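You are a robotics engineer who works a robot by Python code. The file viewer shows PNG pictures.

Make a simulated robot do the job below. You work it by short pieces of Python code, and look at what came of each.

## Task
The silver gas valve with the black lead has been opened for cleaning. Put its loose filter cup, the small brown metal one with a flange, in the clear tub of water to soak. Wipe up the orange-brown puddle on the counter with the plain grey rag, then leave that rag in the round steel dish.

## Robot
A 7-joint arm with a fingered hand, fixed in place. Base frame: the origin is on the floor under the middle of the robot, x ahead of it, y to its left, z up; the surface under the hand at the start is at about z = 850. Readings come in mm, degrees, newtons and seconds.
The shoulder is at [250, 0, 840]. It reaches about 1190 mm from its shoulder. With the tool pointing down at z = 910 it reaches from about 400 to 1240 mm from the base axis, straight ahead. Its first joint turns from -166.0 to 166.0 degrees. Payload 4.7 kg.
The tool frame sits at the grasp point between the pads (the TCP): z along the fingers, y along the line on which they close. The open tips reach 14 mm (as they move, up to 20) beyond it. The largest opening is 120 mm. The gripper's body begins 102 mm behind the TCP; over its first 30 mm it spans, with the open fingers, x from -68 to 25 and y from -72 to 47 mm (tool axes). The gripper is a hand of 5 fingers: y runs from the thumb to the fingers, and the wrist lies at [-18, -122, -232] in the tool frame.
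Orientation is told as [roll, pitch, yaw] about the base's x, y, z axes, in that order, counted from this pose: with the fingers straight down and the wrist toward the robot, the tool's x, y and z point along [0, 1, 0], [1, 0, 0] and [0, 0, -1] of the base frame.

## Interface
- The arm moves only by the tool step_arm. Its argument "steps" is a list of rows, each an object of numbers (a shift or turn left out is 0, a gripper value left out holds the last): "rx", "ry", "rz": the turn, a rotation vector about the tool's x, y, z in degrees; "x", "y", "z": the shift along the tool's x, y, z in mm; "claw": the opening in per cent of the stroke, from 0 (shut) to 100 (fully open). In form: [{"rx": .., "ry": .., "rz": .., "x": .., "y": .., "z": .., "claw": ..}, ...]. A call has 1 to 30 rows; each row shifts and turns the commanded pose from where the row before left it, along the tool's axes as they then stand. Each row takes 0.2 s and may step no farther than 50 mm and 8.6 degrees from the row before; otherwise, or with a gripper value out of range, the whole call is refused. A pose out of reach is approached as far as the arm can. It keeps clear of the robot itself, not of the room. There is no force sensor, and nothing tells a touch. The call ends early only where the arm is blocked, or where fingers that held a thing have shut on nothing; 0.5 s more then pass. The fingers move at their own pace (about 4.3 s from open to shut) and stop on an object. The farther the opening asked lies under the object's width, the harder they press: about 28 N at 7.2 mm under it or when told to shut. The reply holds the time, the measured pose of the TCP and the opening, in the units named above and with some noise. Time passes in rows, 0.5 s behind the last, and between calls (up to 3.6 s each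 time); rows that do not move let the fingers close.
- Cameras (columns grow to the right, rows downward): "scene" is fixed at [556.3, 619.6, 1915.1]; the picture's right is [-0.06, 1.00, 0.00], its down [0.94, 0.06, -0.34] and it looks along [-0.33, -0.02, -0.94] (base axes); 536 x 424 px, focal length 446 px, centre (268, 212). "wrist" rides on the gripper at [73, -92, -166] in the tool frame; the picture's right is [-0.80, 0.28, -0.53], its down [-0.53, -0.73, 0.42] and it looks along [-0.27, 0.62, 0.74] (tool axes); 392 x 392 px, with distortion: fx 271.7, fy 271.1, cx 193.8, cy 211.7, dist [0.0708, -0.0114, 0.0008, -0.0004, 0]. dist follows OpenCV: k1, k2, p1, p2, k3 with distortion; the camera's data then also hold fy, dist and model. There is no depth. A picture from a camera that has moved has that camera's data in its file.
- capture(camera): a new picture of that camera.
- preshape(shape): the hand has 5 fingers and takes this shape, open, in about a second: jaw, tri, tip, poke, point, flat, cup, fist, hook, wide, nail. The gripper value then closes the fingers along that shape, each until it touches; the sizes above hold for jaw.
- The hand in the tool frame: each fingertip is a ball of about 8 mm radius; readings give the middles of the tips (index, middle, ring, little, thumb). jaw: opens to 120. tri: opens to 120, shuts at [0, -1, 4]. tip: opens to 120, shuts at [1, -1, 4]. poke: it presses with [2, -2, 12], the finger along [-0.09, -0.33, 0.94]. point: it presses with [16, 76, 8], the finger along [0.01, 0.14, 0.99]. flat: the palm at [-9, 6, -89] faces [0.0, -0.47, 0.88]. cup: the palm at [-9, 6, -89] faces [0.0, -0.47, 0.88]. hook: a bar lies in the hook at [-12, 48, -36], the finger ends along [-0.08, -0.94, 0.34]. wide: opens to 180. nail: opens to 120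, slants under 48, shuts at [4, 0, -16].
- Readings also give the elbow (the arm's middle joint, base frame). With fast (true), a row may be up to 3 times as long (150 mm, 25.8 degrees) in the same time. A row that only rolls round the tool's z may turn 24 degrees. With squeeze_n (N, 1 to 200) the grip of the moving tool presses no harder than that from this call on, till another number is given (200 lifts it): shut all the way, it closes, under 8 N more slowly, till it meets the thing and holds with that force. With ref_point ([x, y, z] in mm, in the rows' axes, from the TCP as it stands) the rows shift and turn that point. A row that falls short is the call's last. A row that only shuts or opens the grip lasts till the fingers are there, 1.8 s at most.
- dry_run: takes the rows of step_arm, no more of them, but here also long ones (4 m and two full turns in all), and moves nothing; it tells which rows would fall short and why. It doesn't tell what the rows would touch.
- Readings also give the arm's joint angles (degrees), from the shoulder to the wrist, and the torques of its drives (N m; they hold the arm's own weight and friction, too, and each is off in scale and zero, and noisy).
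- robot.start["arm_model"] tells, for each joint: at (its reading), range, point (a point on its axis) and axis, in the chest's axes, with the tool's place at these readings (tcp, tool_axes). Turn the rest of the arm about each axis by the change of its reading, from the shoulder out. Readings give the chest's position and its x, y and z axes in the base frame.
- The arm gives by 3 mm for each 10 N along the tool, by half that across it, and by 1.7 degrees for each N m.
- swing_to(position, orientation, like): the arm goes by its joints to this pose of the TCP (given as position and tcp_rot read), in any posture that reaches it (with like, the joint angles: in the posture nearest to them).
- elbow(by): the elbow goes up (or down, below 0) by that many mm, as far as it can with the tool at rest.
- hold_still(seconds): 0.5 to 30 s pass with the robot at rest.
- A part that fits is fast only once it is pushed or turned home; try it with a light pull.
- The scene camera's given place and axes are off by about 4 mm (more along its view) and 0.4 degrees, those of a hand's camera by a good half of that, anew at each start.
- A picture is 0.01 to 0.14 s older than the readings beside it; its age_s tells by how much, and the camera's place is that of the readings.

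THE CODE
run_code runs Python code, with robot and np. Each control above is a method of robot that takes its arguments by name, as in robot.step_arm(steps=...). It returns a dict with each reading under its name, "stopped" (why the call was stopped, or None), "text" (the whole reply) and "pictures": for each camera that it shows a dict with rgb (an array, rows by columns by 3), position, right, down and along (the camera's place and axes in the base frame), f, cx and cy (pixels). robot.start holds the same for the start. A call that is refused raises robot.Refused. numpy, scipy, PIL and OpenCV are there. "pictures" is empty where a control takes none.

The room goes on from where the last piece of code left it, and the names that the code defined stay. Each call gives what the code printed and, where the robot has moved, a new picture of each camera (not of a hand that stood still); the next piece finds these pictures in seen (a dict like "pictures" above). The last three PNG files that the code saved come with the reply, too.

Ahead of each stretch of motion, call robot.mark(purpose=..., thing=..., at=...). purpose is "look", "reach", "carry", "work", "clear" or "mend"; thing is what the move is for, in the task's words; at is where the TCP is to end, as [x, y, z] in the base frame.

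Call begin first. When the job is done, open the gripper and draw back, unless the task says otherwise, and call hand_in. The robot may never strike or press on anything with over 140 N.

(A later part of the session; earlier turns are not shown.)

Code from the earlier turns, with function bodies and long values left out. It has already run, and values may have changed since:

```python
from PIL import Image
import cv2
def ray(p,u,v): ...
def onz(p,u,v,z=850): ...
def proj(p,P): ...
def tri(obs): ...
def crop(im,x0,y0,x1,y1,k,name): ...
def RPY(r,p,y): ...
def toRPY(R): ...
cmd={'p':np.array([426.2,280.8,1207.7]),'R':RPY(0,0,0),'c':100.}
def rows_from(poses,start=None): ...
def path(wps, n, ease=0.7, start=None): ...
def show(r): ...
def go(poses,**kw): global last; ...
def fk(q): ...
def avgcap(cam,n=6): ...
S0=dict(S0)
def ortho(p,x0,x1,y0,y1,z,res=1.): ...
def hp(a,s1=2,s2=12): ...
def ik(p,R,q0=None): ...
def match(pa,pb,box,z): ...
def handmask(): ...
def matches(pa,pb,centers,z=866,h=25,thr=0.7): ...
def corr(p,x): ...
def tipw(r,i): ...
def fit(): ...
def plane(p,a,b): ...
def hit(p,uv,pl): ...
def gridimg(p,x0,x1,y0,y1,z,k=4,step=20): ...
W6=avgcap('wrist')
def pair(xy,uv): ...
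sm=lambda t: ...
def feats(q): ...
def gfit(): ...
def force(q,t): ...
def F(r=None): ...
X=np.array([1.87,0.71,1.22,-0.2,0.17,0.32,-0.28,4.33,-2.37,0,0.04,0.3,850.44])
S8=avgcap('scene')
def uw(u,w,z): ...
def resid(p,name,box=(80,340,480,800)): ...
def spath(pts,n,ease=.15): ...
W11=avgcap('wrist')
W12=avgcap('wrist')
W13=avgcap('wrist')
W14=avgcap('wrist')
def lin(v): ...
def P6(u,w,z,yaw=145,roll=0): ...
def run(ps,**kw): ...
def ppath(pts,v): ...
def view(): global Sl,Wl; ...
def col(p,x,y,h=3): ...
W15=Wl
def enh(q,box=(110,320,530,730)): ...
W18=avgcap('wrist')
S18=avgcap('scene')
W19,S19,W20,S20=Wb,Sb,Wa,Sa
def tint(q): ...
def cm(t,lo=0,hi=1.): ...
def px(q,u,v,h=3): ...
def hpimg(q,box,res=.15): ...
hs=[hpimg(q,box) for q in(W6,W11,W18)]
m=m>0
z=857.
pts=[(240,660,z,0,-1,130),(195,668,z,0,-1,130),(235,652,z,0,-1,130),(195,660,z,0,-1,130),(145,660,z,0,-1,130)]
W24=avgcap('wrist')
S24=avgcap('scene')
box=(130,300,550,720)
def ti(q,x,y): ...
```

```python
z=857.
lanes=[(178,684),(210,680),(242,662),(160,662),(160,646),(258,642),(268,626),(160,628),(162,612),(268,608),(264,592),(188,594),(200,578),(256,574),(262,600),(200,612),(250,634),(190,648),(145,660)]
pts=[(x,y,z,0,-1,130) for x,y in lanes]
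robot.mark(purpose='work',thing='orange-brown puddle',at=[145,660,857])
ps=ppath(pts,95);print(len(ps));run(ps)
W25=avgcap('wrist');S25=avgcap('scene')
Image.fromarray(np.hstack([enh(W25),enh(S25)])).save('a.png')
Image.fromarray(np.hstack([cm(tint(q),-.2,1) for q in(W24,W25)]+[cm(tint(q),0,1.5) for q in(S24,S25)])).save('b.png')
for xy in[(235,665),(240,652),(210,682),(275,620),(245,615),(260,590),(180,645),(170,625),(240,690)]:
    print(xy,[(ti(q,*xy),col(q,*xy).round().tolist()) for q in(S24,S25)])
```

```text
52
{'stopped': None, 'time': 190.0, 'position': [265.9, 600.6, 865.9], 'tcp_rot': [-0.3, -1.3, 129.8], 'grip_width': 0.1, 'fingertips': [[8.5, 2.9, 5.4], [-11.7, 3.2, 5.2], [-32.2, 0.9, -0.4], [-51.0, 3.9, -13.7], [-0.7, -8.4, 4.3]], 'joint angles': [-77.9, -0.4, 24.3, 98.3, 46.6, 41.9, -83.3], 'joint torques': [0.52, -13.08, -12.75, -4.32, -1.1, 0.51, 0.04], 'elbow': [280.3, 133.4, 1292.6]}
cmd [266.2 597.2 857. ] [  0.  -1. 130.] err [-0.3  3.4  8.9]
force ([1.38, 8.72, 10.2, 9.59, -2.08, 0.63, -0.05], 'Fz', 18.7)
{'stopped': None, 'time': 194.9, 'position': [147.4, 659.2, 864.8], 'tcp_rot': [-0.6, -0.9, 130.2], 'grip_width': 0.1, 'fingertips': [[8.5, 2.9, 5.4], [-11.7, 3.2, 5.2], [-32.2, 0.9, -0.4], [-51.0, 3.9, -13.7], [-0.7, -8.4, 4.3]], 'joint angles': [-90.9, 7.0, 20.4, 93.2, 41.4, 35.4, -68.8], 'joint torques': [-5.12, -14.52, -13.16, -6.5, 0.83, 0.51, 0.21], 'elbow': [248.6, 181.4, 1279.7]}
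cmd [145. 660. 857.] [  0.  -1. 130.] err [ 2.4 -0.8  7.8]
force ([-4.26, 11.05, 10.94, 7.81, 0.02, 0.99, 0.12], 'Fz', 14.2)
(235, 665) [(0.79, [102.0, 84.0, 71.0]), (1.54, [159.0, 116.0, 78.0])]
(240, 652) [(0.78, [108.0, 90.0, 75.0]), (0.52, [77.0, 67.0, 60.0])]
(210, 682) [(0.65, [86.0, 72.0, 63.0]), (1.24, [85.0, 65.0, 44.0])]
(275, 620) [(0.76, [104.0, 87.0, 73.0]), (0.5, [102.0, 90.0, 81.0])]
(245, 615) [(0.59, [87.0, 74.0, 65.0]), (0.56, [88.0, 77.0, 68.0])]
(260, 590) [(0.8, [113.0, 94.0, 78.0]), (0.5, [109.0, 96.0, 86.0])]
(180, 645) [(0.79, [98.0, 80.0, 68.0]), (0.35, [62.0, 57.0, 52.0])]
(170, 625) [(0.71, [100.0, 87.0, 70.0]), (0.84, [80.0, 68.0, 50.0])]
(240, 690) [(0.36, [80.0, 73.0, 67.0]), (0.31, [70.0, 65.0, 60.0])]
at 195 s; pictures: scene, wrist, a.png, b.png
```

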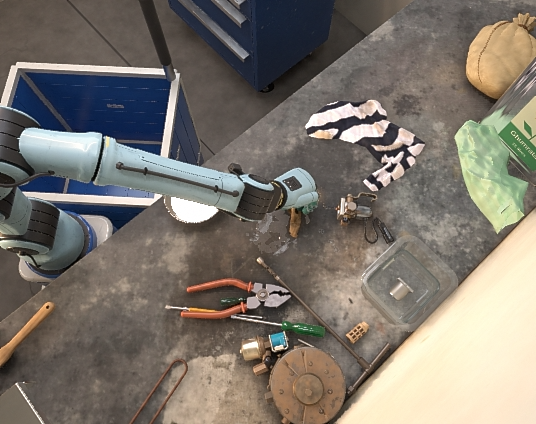

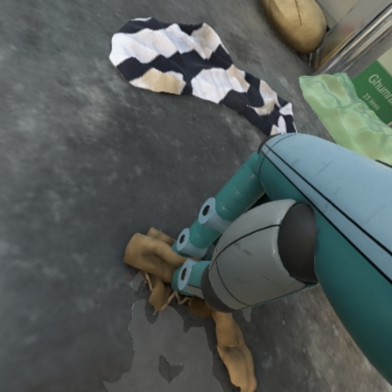

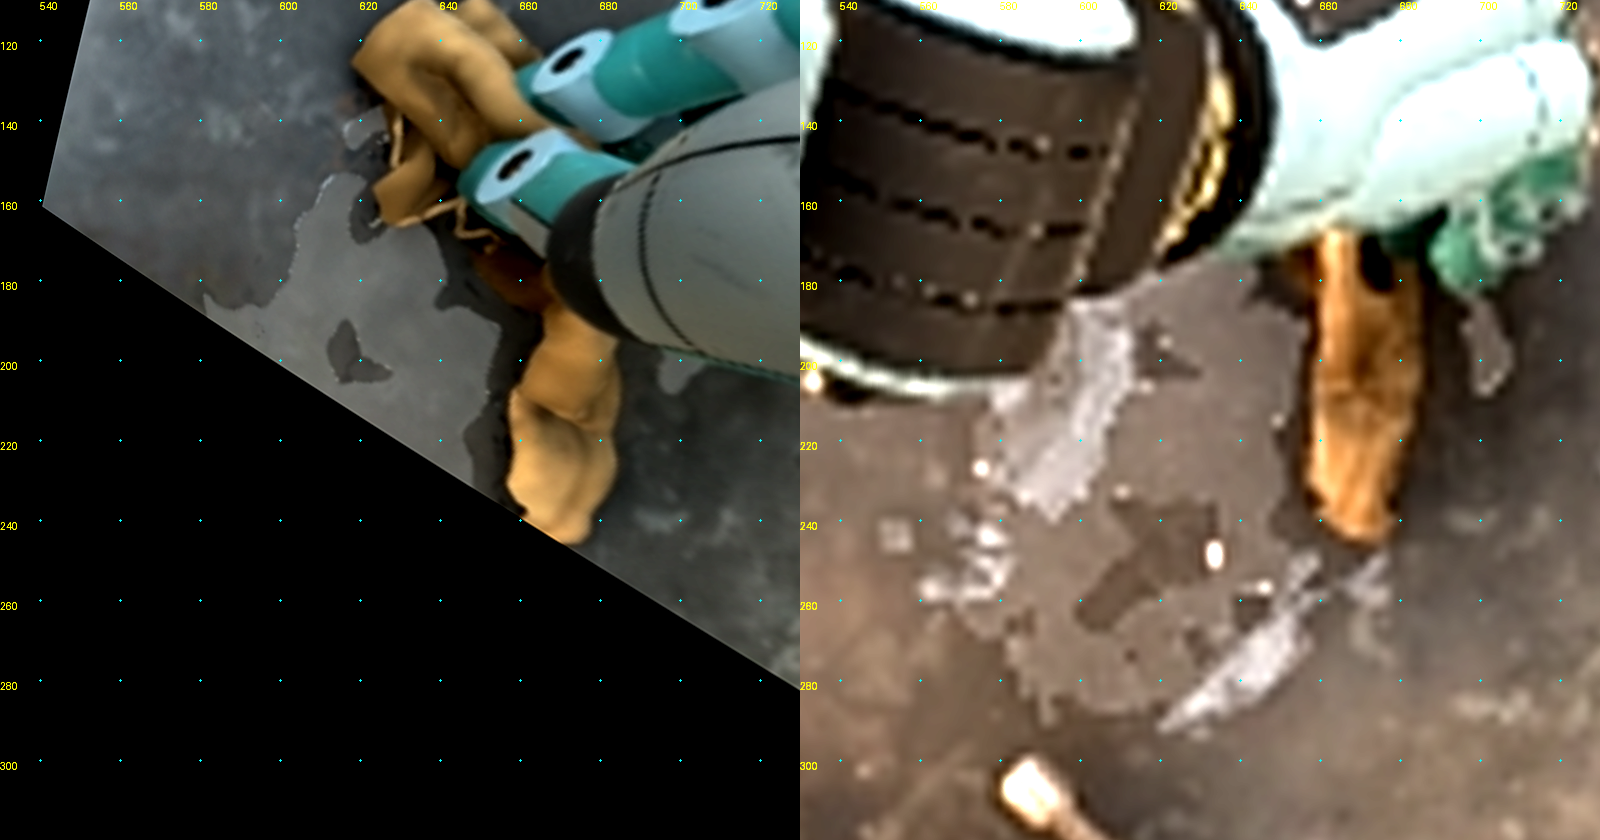

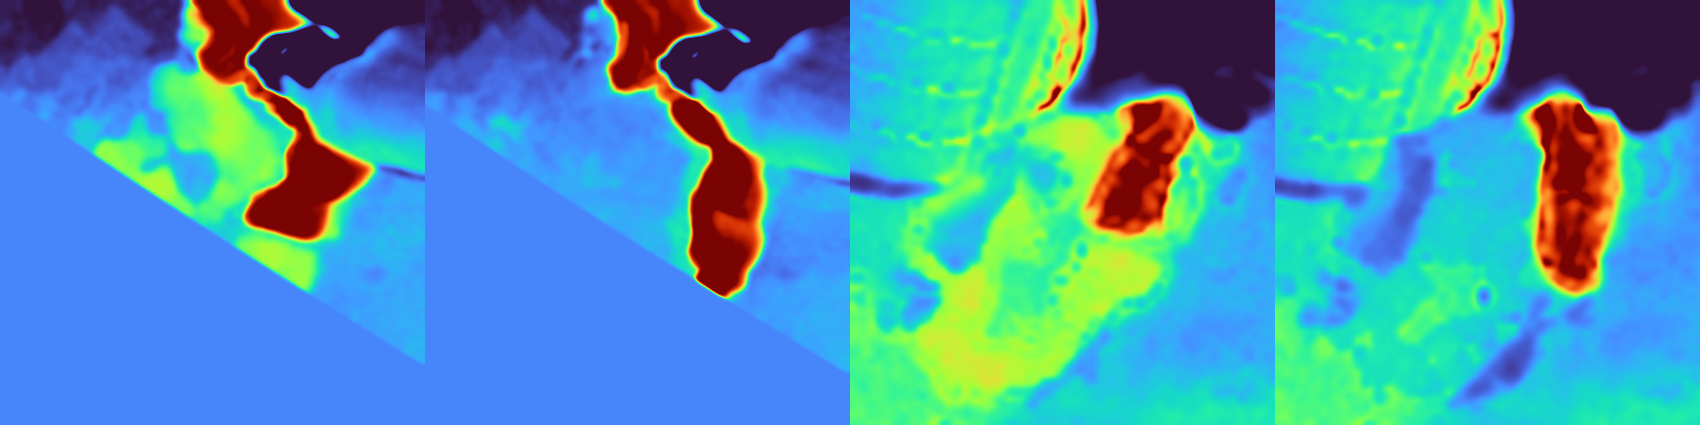

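```python
z=857.
lanes=[(158,618),(200,580),(255,574),(266,592),(190,598),(162,616),(268,612),(264,632),(162,636),(155,654),(255,652),(232,672),(175,676),(196,688)]
pts=[(x,y,z,0,-1,130 if i<11 else 124) for i,(x,y) in enumerate(lanes)]
robot.mark(purpose='work',thing='orange-brown puddle',at=[196,688,857])
ps=ppath(pts,95);print(len(ps));run(ps)
W26=avgcap('wrist');S26=avgcap('scene')
Image.fromarray(np.hstack([enh(W26),enh(S26)])).save('a.png')
Image.fromarray(np.hstack([cm(tint(q),-.2,1) for q in(W12,W24,W26)]+[cm(tint(q),0,1.5) for q in(S26,)])).save('b.png')
```

```text
40
{'stopped': None, 'time': 201.5, 'position': [175.4, 653.6, 864.4], 'tcp_rot': [-0.2, -1.3, 130.3], 'grip_width': 0.1, 'fingertips': [[8.5, 2.9, 5.4], [-11.7, 3.2, 5.2], [-32.2, 0.9, -0.4], [-51.0, 3.9, -13.7], [-0.7, -8.4, 4.3]], 'joint angles': [-87.8, 6.3, 20.6, 94.1, 43.6, 37.0, -72.9], 'joint torques': [3.64, -13.61, -12.49, -5.98, -1.41, -0.91, -0.35], 'elbow': [255.7, 172.5, 1281.1]}
cmd [179.2 653.5 857. ] [  0.  -1. 130.] err [-3.8  0.1  7.4]
force ([4.5, 11.51, 11.42, 8.23, -2.27, -0.54, -0.44], 'Fz', 19.2)
{'stopped': None, 'time': 204.1, 'position': [192.5, 687.2, 864.0], 'tcp_rot': [-0.1, -1.4, 124.2], 'grip_width': 0.1, 'fingertips': [[8.5, 2.9, 5.4], [-11.7, 3.2, 5.2], [-32.2, 0.9, -0.4], [-51.0, 3.9, -13.7], [-0.7, -8.4, 4.3]], 'joint angles': [-87.1, 9.4, 19.9, 90.4, 40.5, 34.9, -65.7], 'joint torques': [3.17, -13.82, -13.69, -7.19, -1.14, -1.51, -0.32], 'elbow': [260.9, 197.0, 1272.9]}
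cmd [196. 688. 857.] [  0.  -1. 124.] err [-3.5 -0.8  7. ]
force ([4.03, 13.11, 10.94, 7.24, -1.93, -0.97, -0.41], 'Fz', 16.7)
at 204 s; pictures: scene, wrist, a.png, b.png
```

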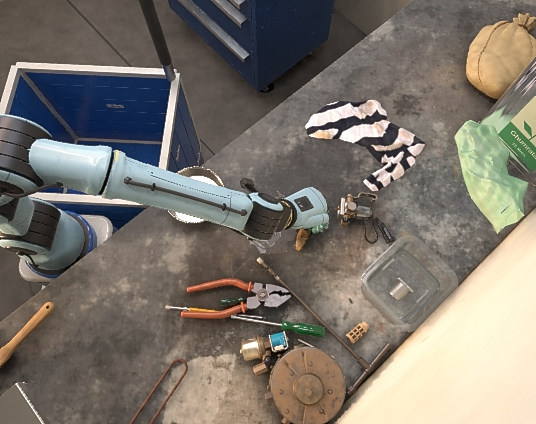

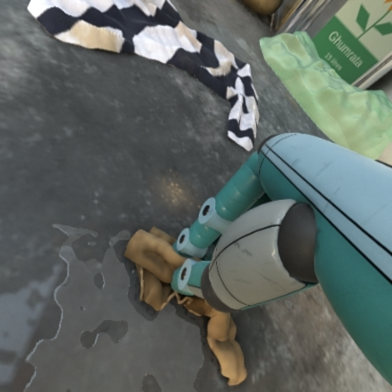

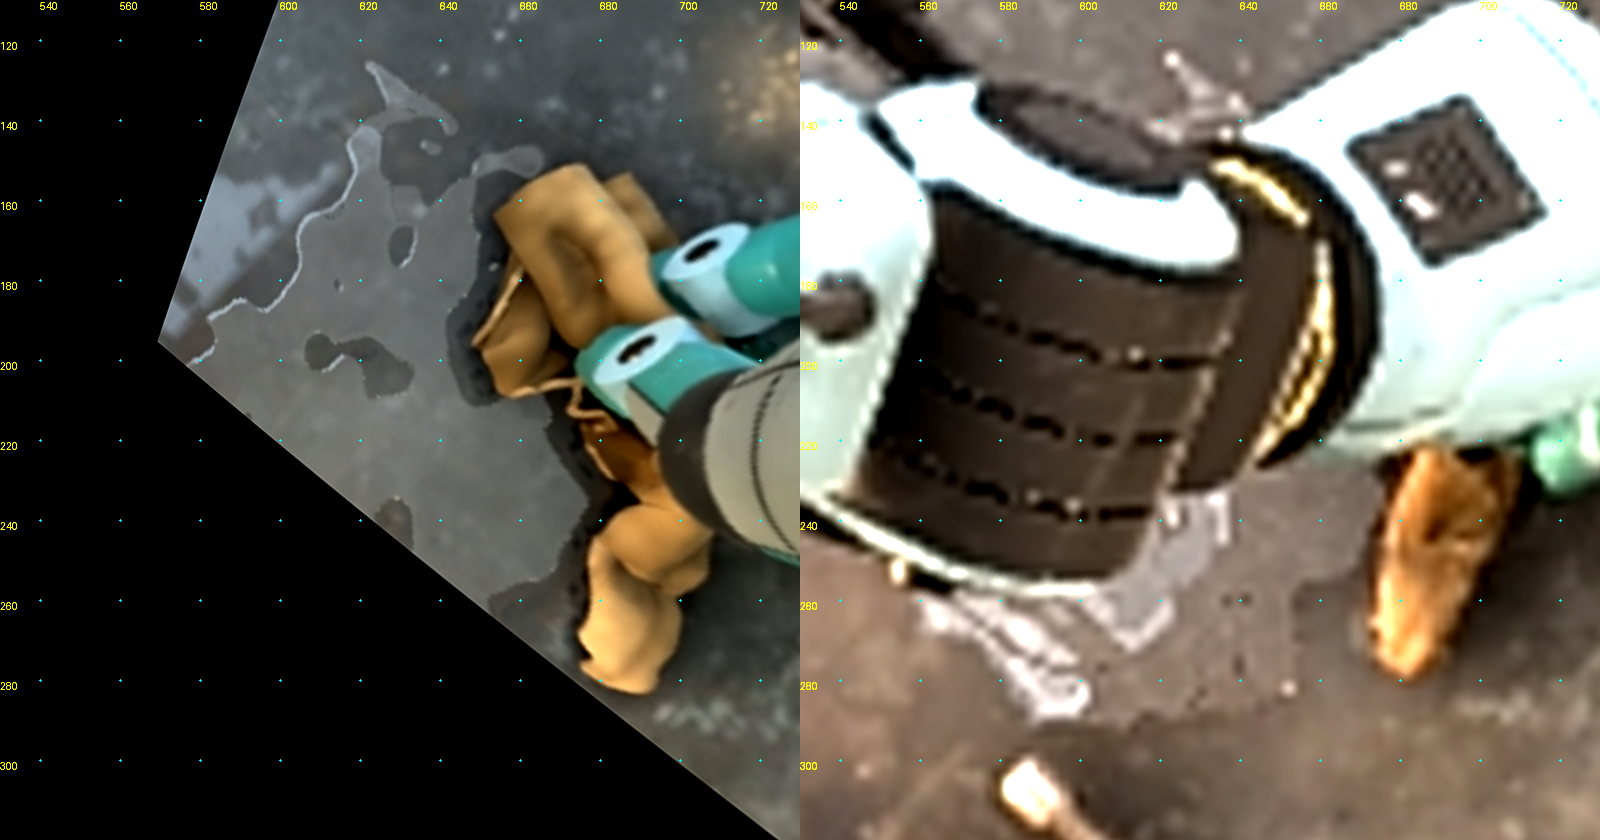

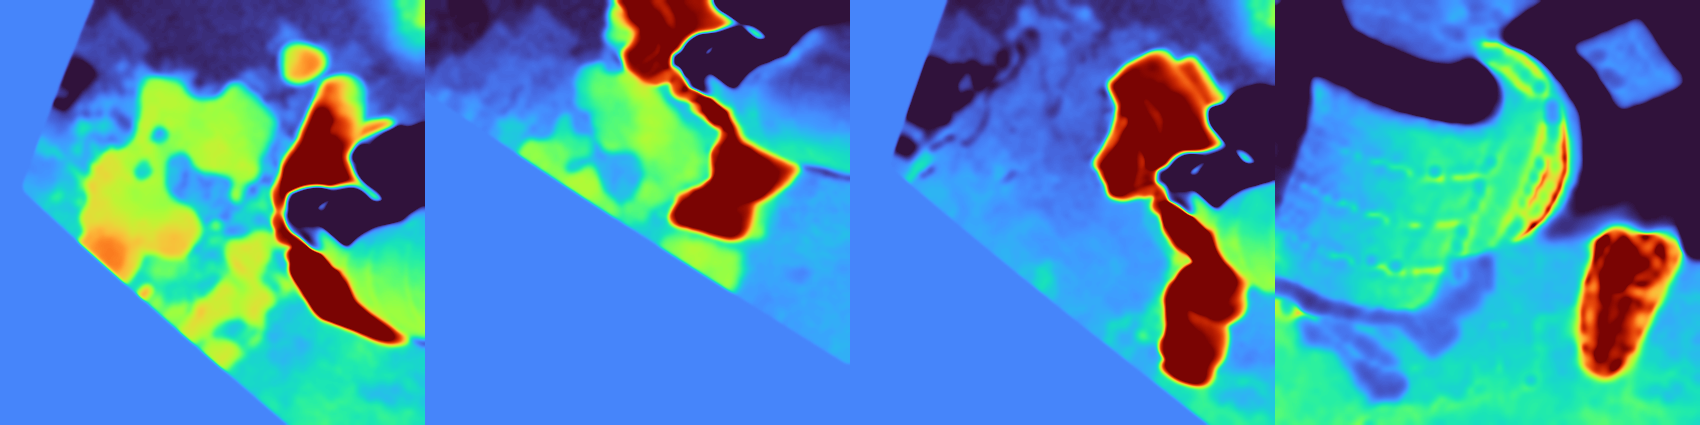

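```python
robot.mark(purpose='work',thing='orange-brown puddle',at=[193,687,866])
go([(np.array([193,687,866.]),cmd['R'],None)],squeeze_n=8)
last=robot.hold_still(seconds=30);F()
W27=avgcap('wrist');S27=avgcap('scene')
robot.mark(purpose='work',thing='orange-brown puddle',at=[185,590,965])
go(path([((198,686,905),(0,-1,124),None),((212,672,962),(0,-1,122),None),((185,590,968),(0,-1,112),None)],10));F()
W28=avgcap('wrist');S28=avgcap('scene')
Image.fromarray(np.hstack([enh(W27),enh(S27)])).save('a.png');Image.fromarray(np.hstack([enh(W28),enh(S28)])).save('b.png')
```

```text
{'stopped': None, 'time': 204.9, 'position': [192.5, 685.6, 865.9], 'tcp_rot': [0.0, -1.2, 124.1], 'grip_width': 0.1, 'fingertips': [[8.2, 2.9, 5.2], [-12.9, 3.3, 4.9], [-32.2, 0.9, -0.4], [-51.0, 3.9, -13.7], [-2.0, -7.9, 4.0]], 'joint angles': [-87.2, 9.2, 19.9, 90.6, 40.2, 35.0, -65.3], 'joint torques': [-0.82, -25.6, -22.99, -13.28, 0.91, -0.28, 0.07], 'elbow': [258.6, 194.8, 1272.2]}
cmd [193. 687. 866.] [  0.  -1. 124.] err [-0.5 -1.4 -0.1]
force ([0.31, 2.0, 1.55, 0.93, -0.15, -0.1, -0.04], 'Fz', 2.1)
{'stopped': None, 'time': 237.4, 'position': [186.6, 589.7, 966.6], 'tcp_rot': [0.2, -0.7, 112.2], 'grip_width': 0.1, 'fingertips': [[7.9, 5.1, 4.7], [-14.6, 3.3, 6.6], [-32.2, 0.9, -0.4], [-51.0, 3.9, -13.7], [-2.0, -7.9, 4.0]], 'joint angles': [-89.8, -5.4, 15.7, 101.1, 24.0, 35.4, -37.9], 'joint torques': [-1.41, -17.94, -21.52, -15.3, 0.57, -1.07, 0.14], 'elbow': [250.5, 60.5, 1316.5]}
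cmd [185. 590. 968.] [ -0.  -1. 112.] err [ 1.6 -0.3 -1.4]
force ([-0.55, 0.23, -0.45, -0.03, 0.0, 0.02, 0.05], 'Fz', -0.2)
at 238 s; pictures: scene, wrist, a.png, b.png
```

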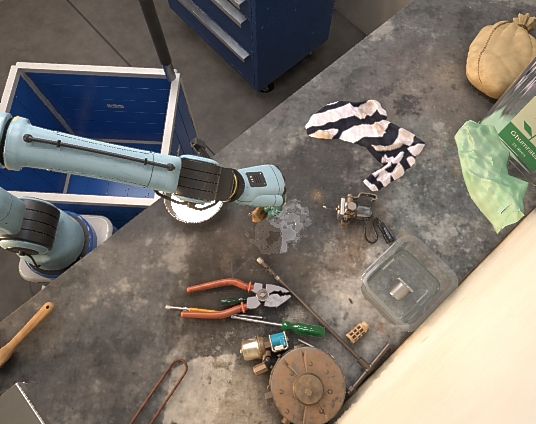

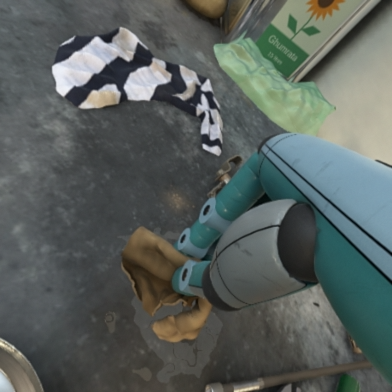

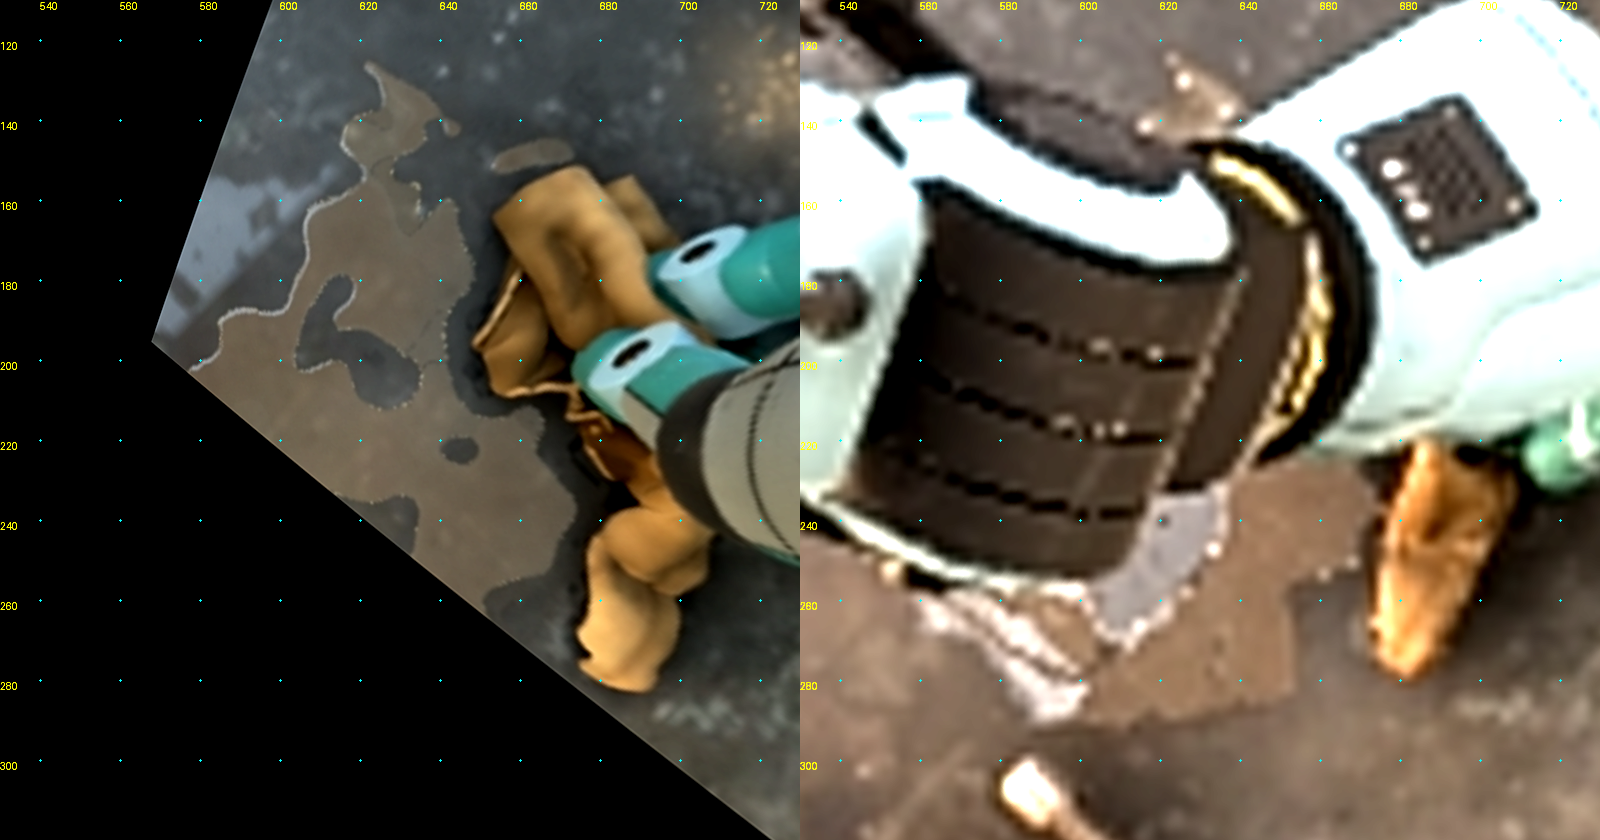

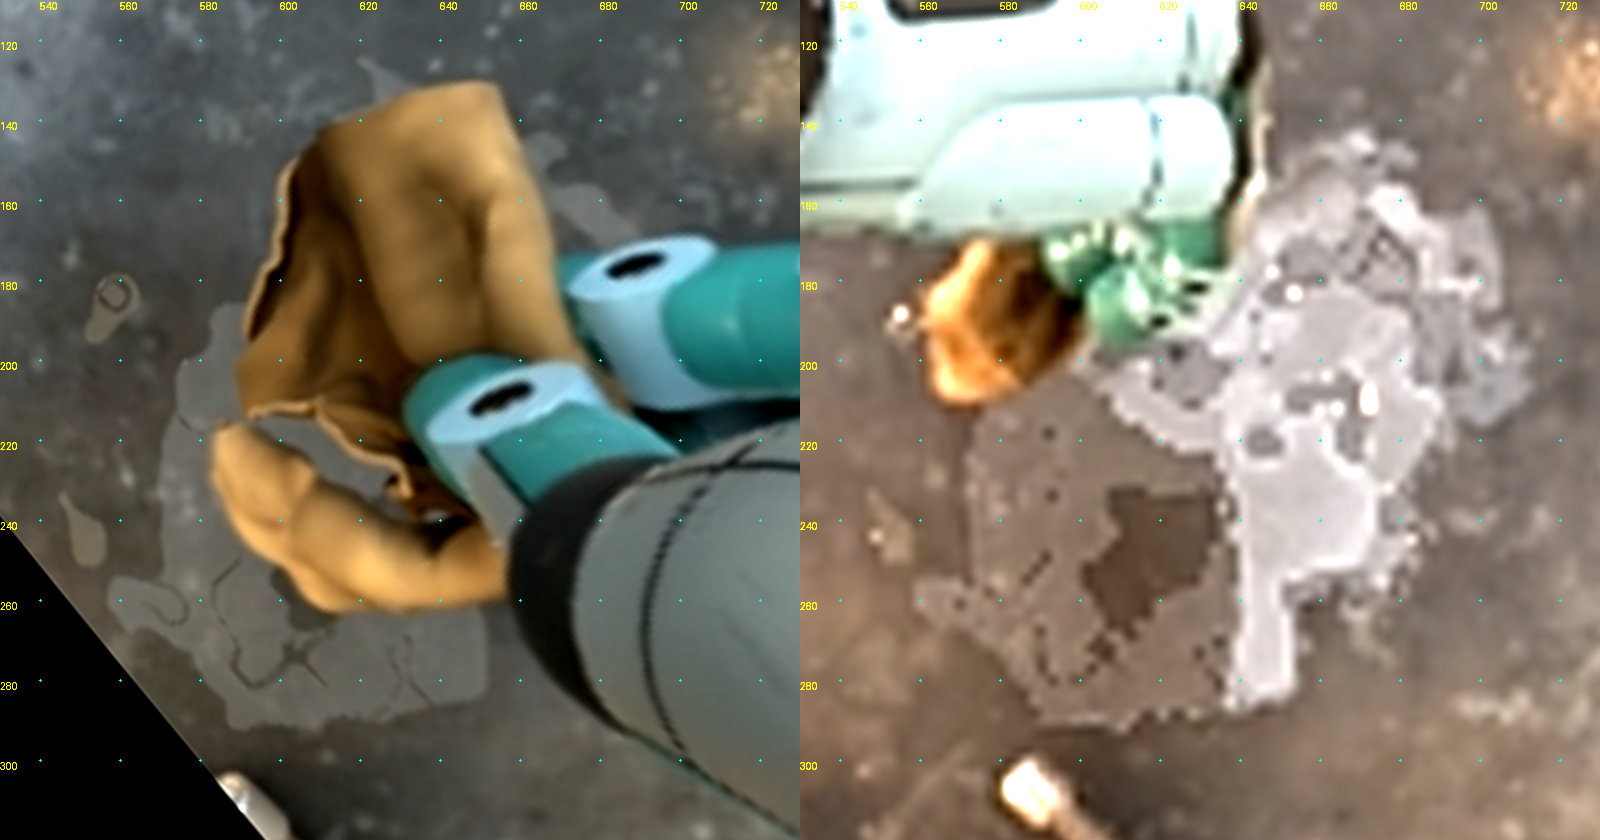

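```python
box=(120,300,550,720)
Image.fromarray(np.vstack([np.hstack([cm(tint(q),-.2,1) for q in(W12,W18,W26,W27)]),np.hstack([cm(tint(q)-tint(W26),-.1,.7) for q in(W12,W18,W24,W27)])])).save('a.png')
for xy in[(168,613),(178,635),(195,595),(205,605),(218,612),(235,660)]:
    print(xy,[round(ti(q,*xy)-ti(W26,*xy),2) for q in(W12,W13,W14,W15,W18,W19,W20,W24,W27)],col(W26,*xy),col(W27,*xy))
crop(W28['rgb'],90,290,230,392,10,'b.png')
```

```text
(168, 613) [0.49, 0.45, 0.47, 0.4, 0.41, 0.33, 0.22, 0.24, 0.38] [82.  84.2 84.5] [82.3 77.4 69.8]
(178, 635) [0.45, 0.43, 0.43, 0.34, 0.4, 0.4, 1.06, 0.41, 0.34] [81.8 83.9 84.1] [81.8 77.5 70.7]
(195, 595) [0.49, 0.36, 0.31, 0.38, 0.51, 0.37, 0.35, 0.24, 0.38] [82.3 83.2 81.8] [82.8 76.6 67.7]
(205, 605) [0.35, 0.38, 0.35, 0.18, 0.33, 1.26, 0.44, nan, 0.31] [85.2 85.8 82.8] [85.3 79.8 70.6]
(218, 612) [0.41, 0.4, 0.33, nan, 0.37, 1.19, 0.23, nan, 0.35] [89.5 90.9 87.8] [88.7 82.7 72.5]
(235, 660) [0.14, -0.12, 0.21, nan, 0.95, -0.43, 0.46, 0.32, 0.34] [79.8 80.5 77.7] [78.5 72.6 64.2]
at 238 s; pictures: a.png, b.png
```

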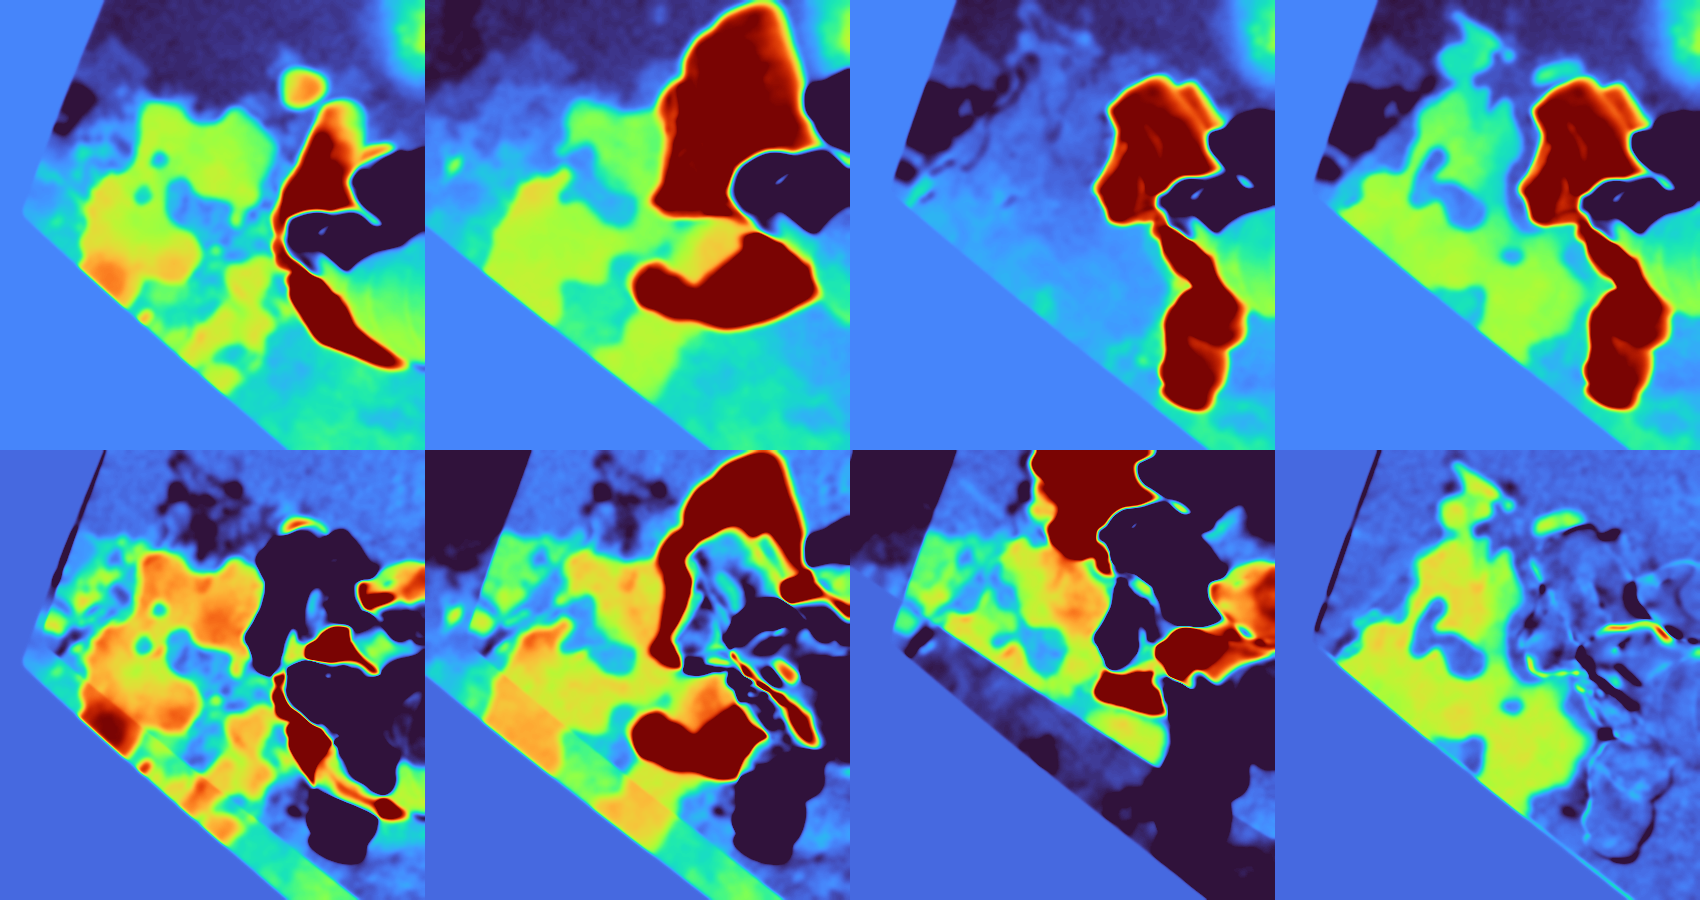

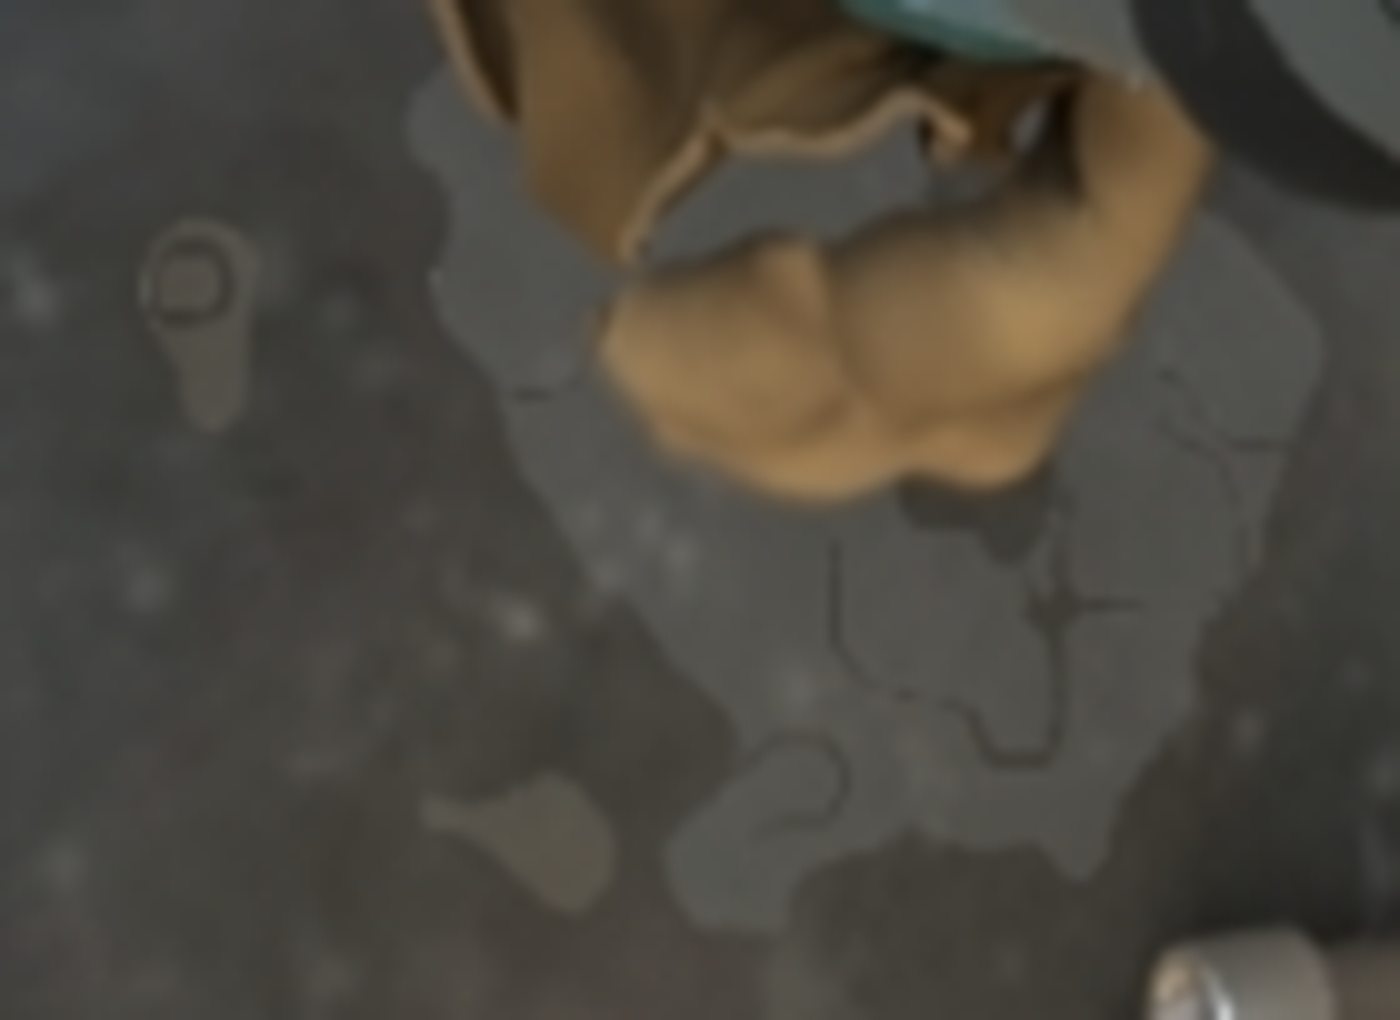

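```python
for n,q in[('75',W12),('101',W14),('139',W18),('204',W26),('235',W27)]:
    ref=(lin(col(q,125,605,5))+lin(col(q,112,625,5)))/2
    print(n,np.round(ref,3).tolist(),[np.round(lin(col(q,*xy))/ref,2).tolist() for xy in[(168,613),(195,595),(218,612)]])
robot.mark(purpose='carry',thing='grey rag',at=[152,415,888])
go(path([((165,500,985),(-2,-1,114),None),((145,415,962),(-4,-1,116),None),((148,413,920),(-4,-1,116),None),((152,415,888),(-4,-1,116),None)],15,ease=.7),squeeze_n=12);F()
W29=avgcap('wrist');crop(W29['rgb'],60,170,300,392,4,'a.png')
```

```text
75 [0.059, 0.066, 0.07] [[1.61, 1.18, 0.87], [1.63, 1.16, 0.82], [1.89, 1.4, 0.99]]
101 [0.059, 0.067, 0.07] [[1.62, 1.21, 0.9], [1.53, 1.21, 0.93], [1.81, 1.39, 1.04]]
139 [0.064, 0.072, 0.076] [[1.39, 1.08, 0.82], [1.58, 1.11, 0.79], [1.67, 1.26, 0.92]]
204 [0.065, 0.074, 0.078] [[1.29, 1.2, 1.15], [1.3, 1.17, 1.07], [1.55, 1.41, 1.24]]
235 [0.057, 0.065, 0.068] [[1.49, 1.16, 0.89], [1.52, 1.14, 0.84], [1.75, 1.33, 0.96]]
{'stopped': None, 'time': 241.0, 'position': [152.4, 415.2, 888.2], 'tcp_rot': [-4.1, -1.0, 116.0], 'grip_width': 0.1, 'fingertips': [[6.7, 5.1, 5.9], [-13.3, 2.9, 5.8], [-32.2, 0.9, -0.4], [-51.0, 3.9, -13.7], [-2.0, -7.9, 4.0]], 'joint angles': [-97.8, -26.9, 22.0, 125.7, 20.7, 23.1, -36.0], 'joint torques': [-0.42, -5.8, -16.24, -14.83, 0.48, -1.31, 0.07], 'elbow': [264.6, -86.3, 1304.0]}
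cmd [152. 415. 888.] [ -4.  -1. 116.] err [0.4 0.2 0.2]
force ([0.44, 0.49, 0.21, -0.24, 0.1, -0.12, -0.05], 'Fz', -0.3)
at 241 s; pictures: scene, wrist, a.png
```

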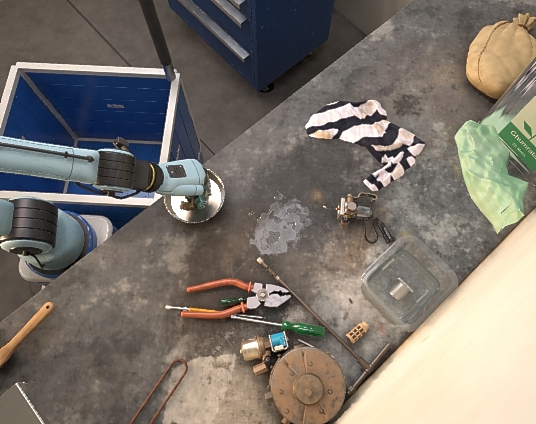

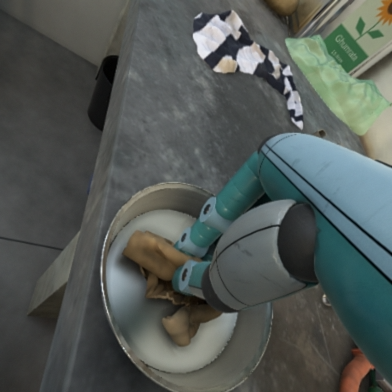

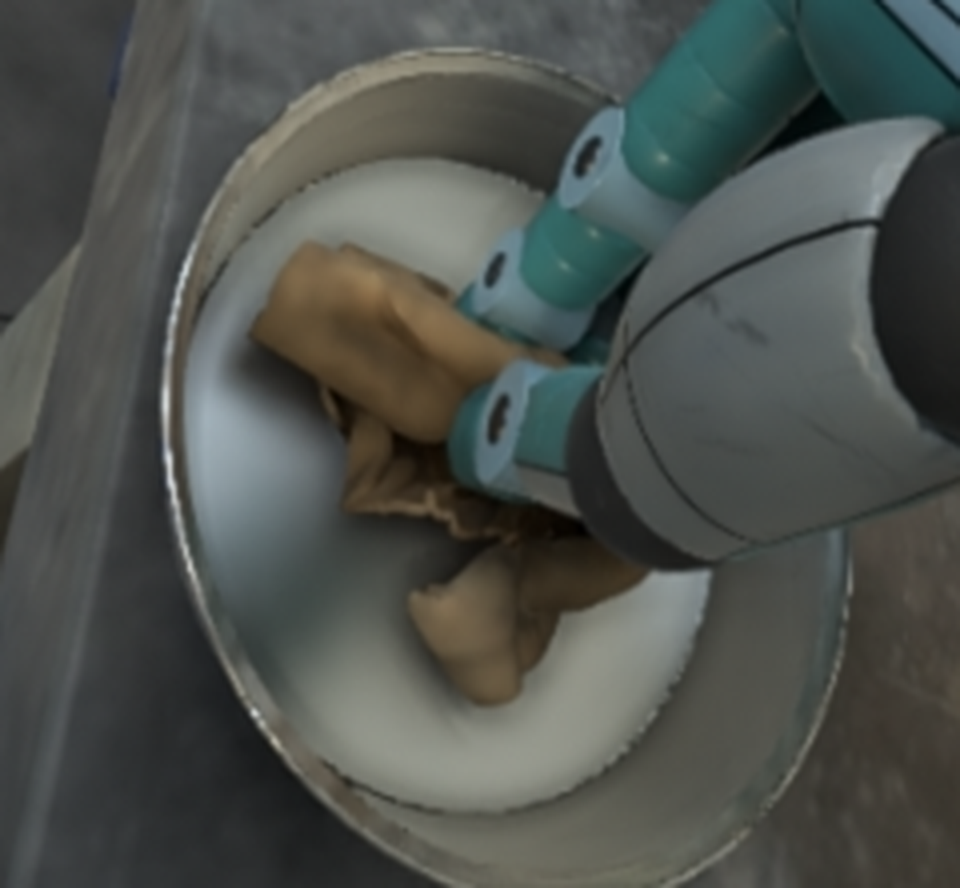

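```python
robot.mark(purpose='clear',thing='grey rag',at=[125,400,1060])
ps=[(cmd['p'].copy(),cmd['R'],40)]+[(p,R,min(100,40+6*max(0,i-1))) for i,(p,R,c) in enumerate(path([((150,414,950),(-3,-1,116),None),((125,400,1060),(0,0,116),None)],12))]
go(ps,squeeze_n=200)
W30=avgcap('wrist');S30=avgcap('scene')
crop(S30['rgb'],150,130,470,340,5,'a.png')
Image.fromarray(np.clip(128+2*(S30['rgb'].astype(int)-S0['rgb']),0,255).astype(np.uint8)).resize((1072,848)).save('b.png')
```

```text
{'stopped': None, 'time': 245.1, 'position': [126.3, 401.5, 1059.2], 'tcp_rot': [0.0, -0.3, 115.9], 'grip_width': 115.9, 'fingertips': [[8.9, 65.9, 4.6], [-12.8, 68.3, 5.4], [-33.4, 68.9, -0.5], [-51.2, 64.3, -21.6], [1.0, -69.0, 3.2]], 'joint angles': [-100.2, -26.2, 10.7, 113.0, 12.8, 47.1, -21.4], 'joint torques': [-0.69, -4.47, -15.19, -16.28, 0.6, -1.28, 0.07], 'elbow': [271.6, -132.0, 1302.8]}
cmd [ 125.  400. 1060.] [  0.   0. 116.] err [ 1.3  1.5 -0.8]
at 245 s; pictures: scene, wrist, a.png, b.png
```

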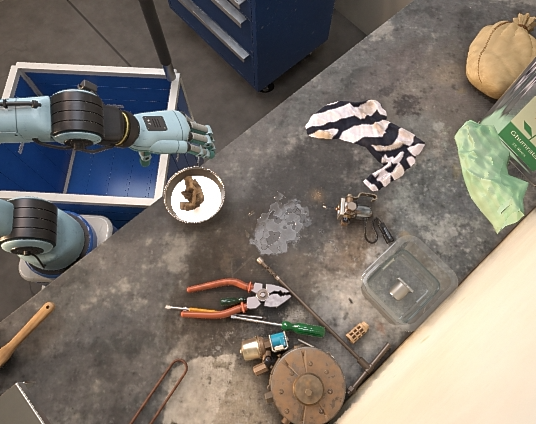

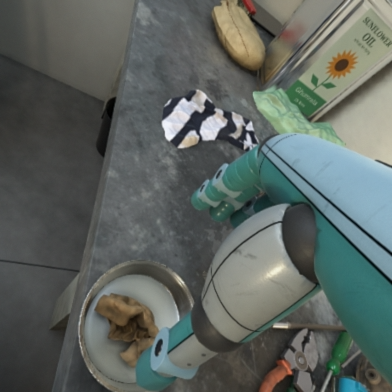

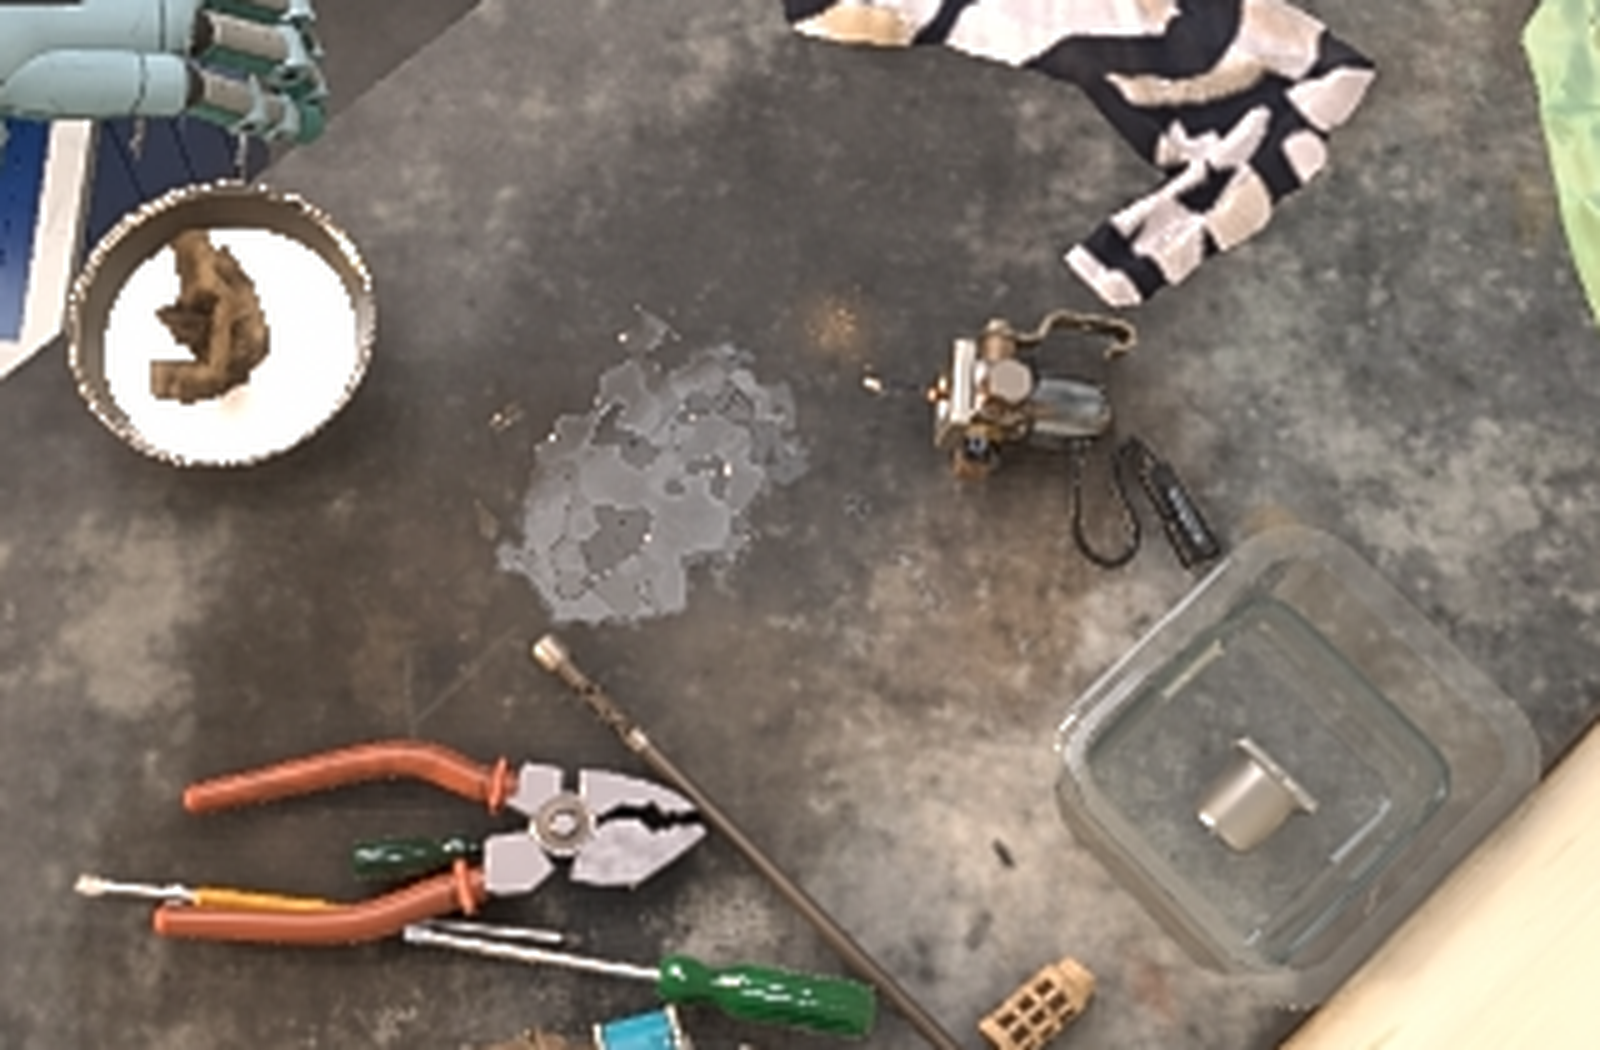

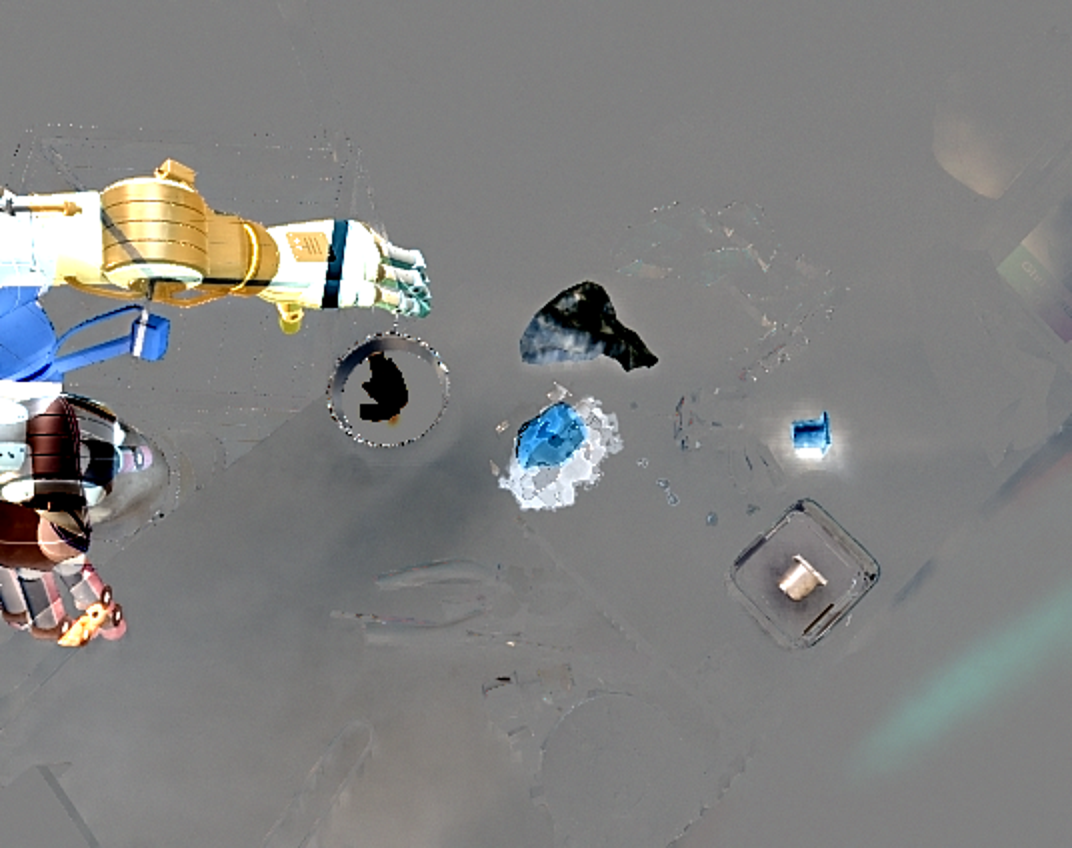

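Request:
hand_in()

```text
Handed in.
```

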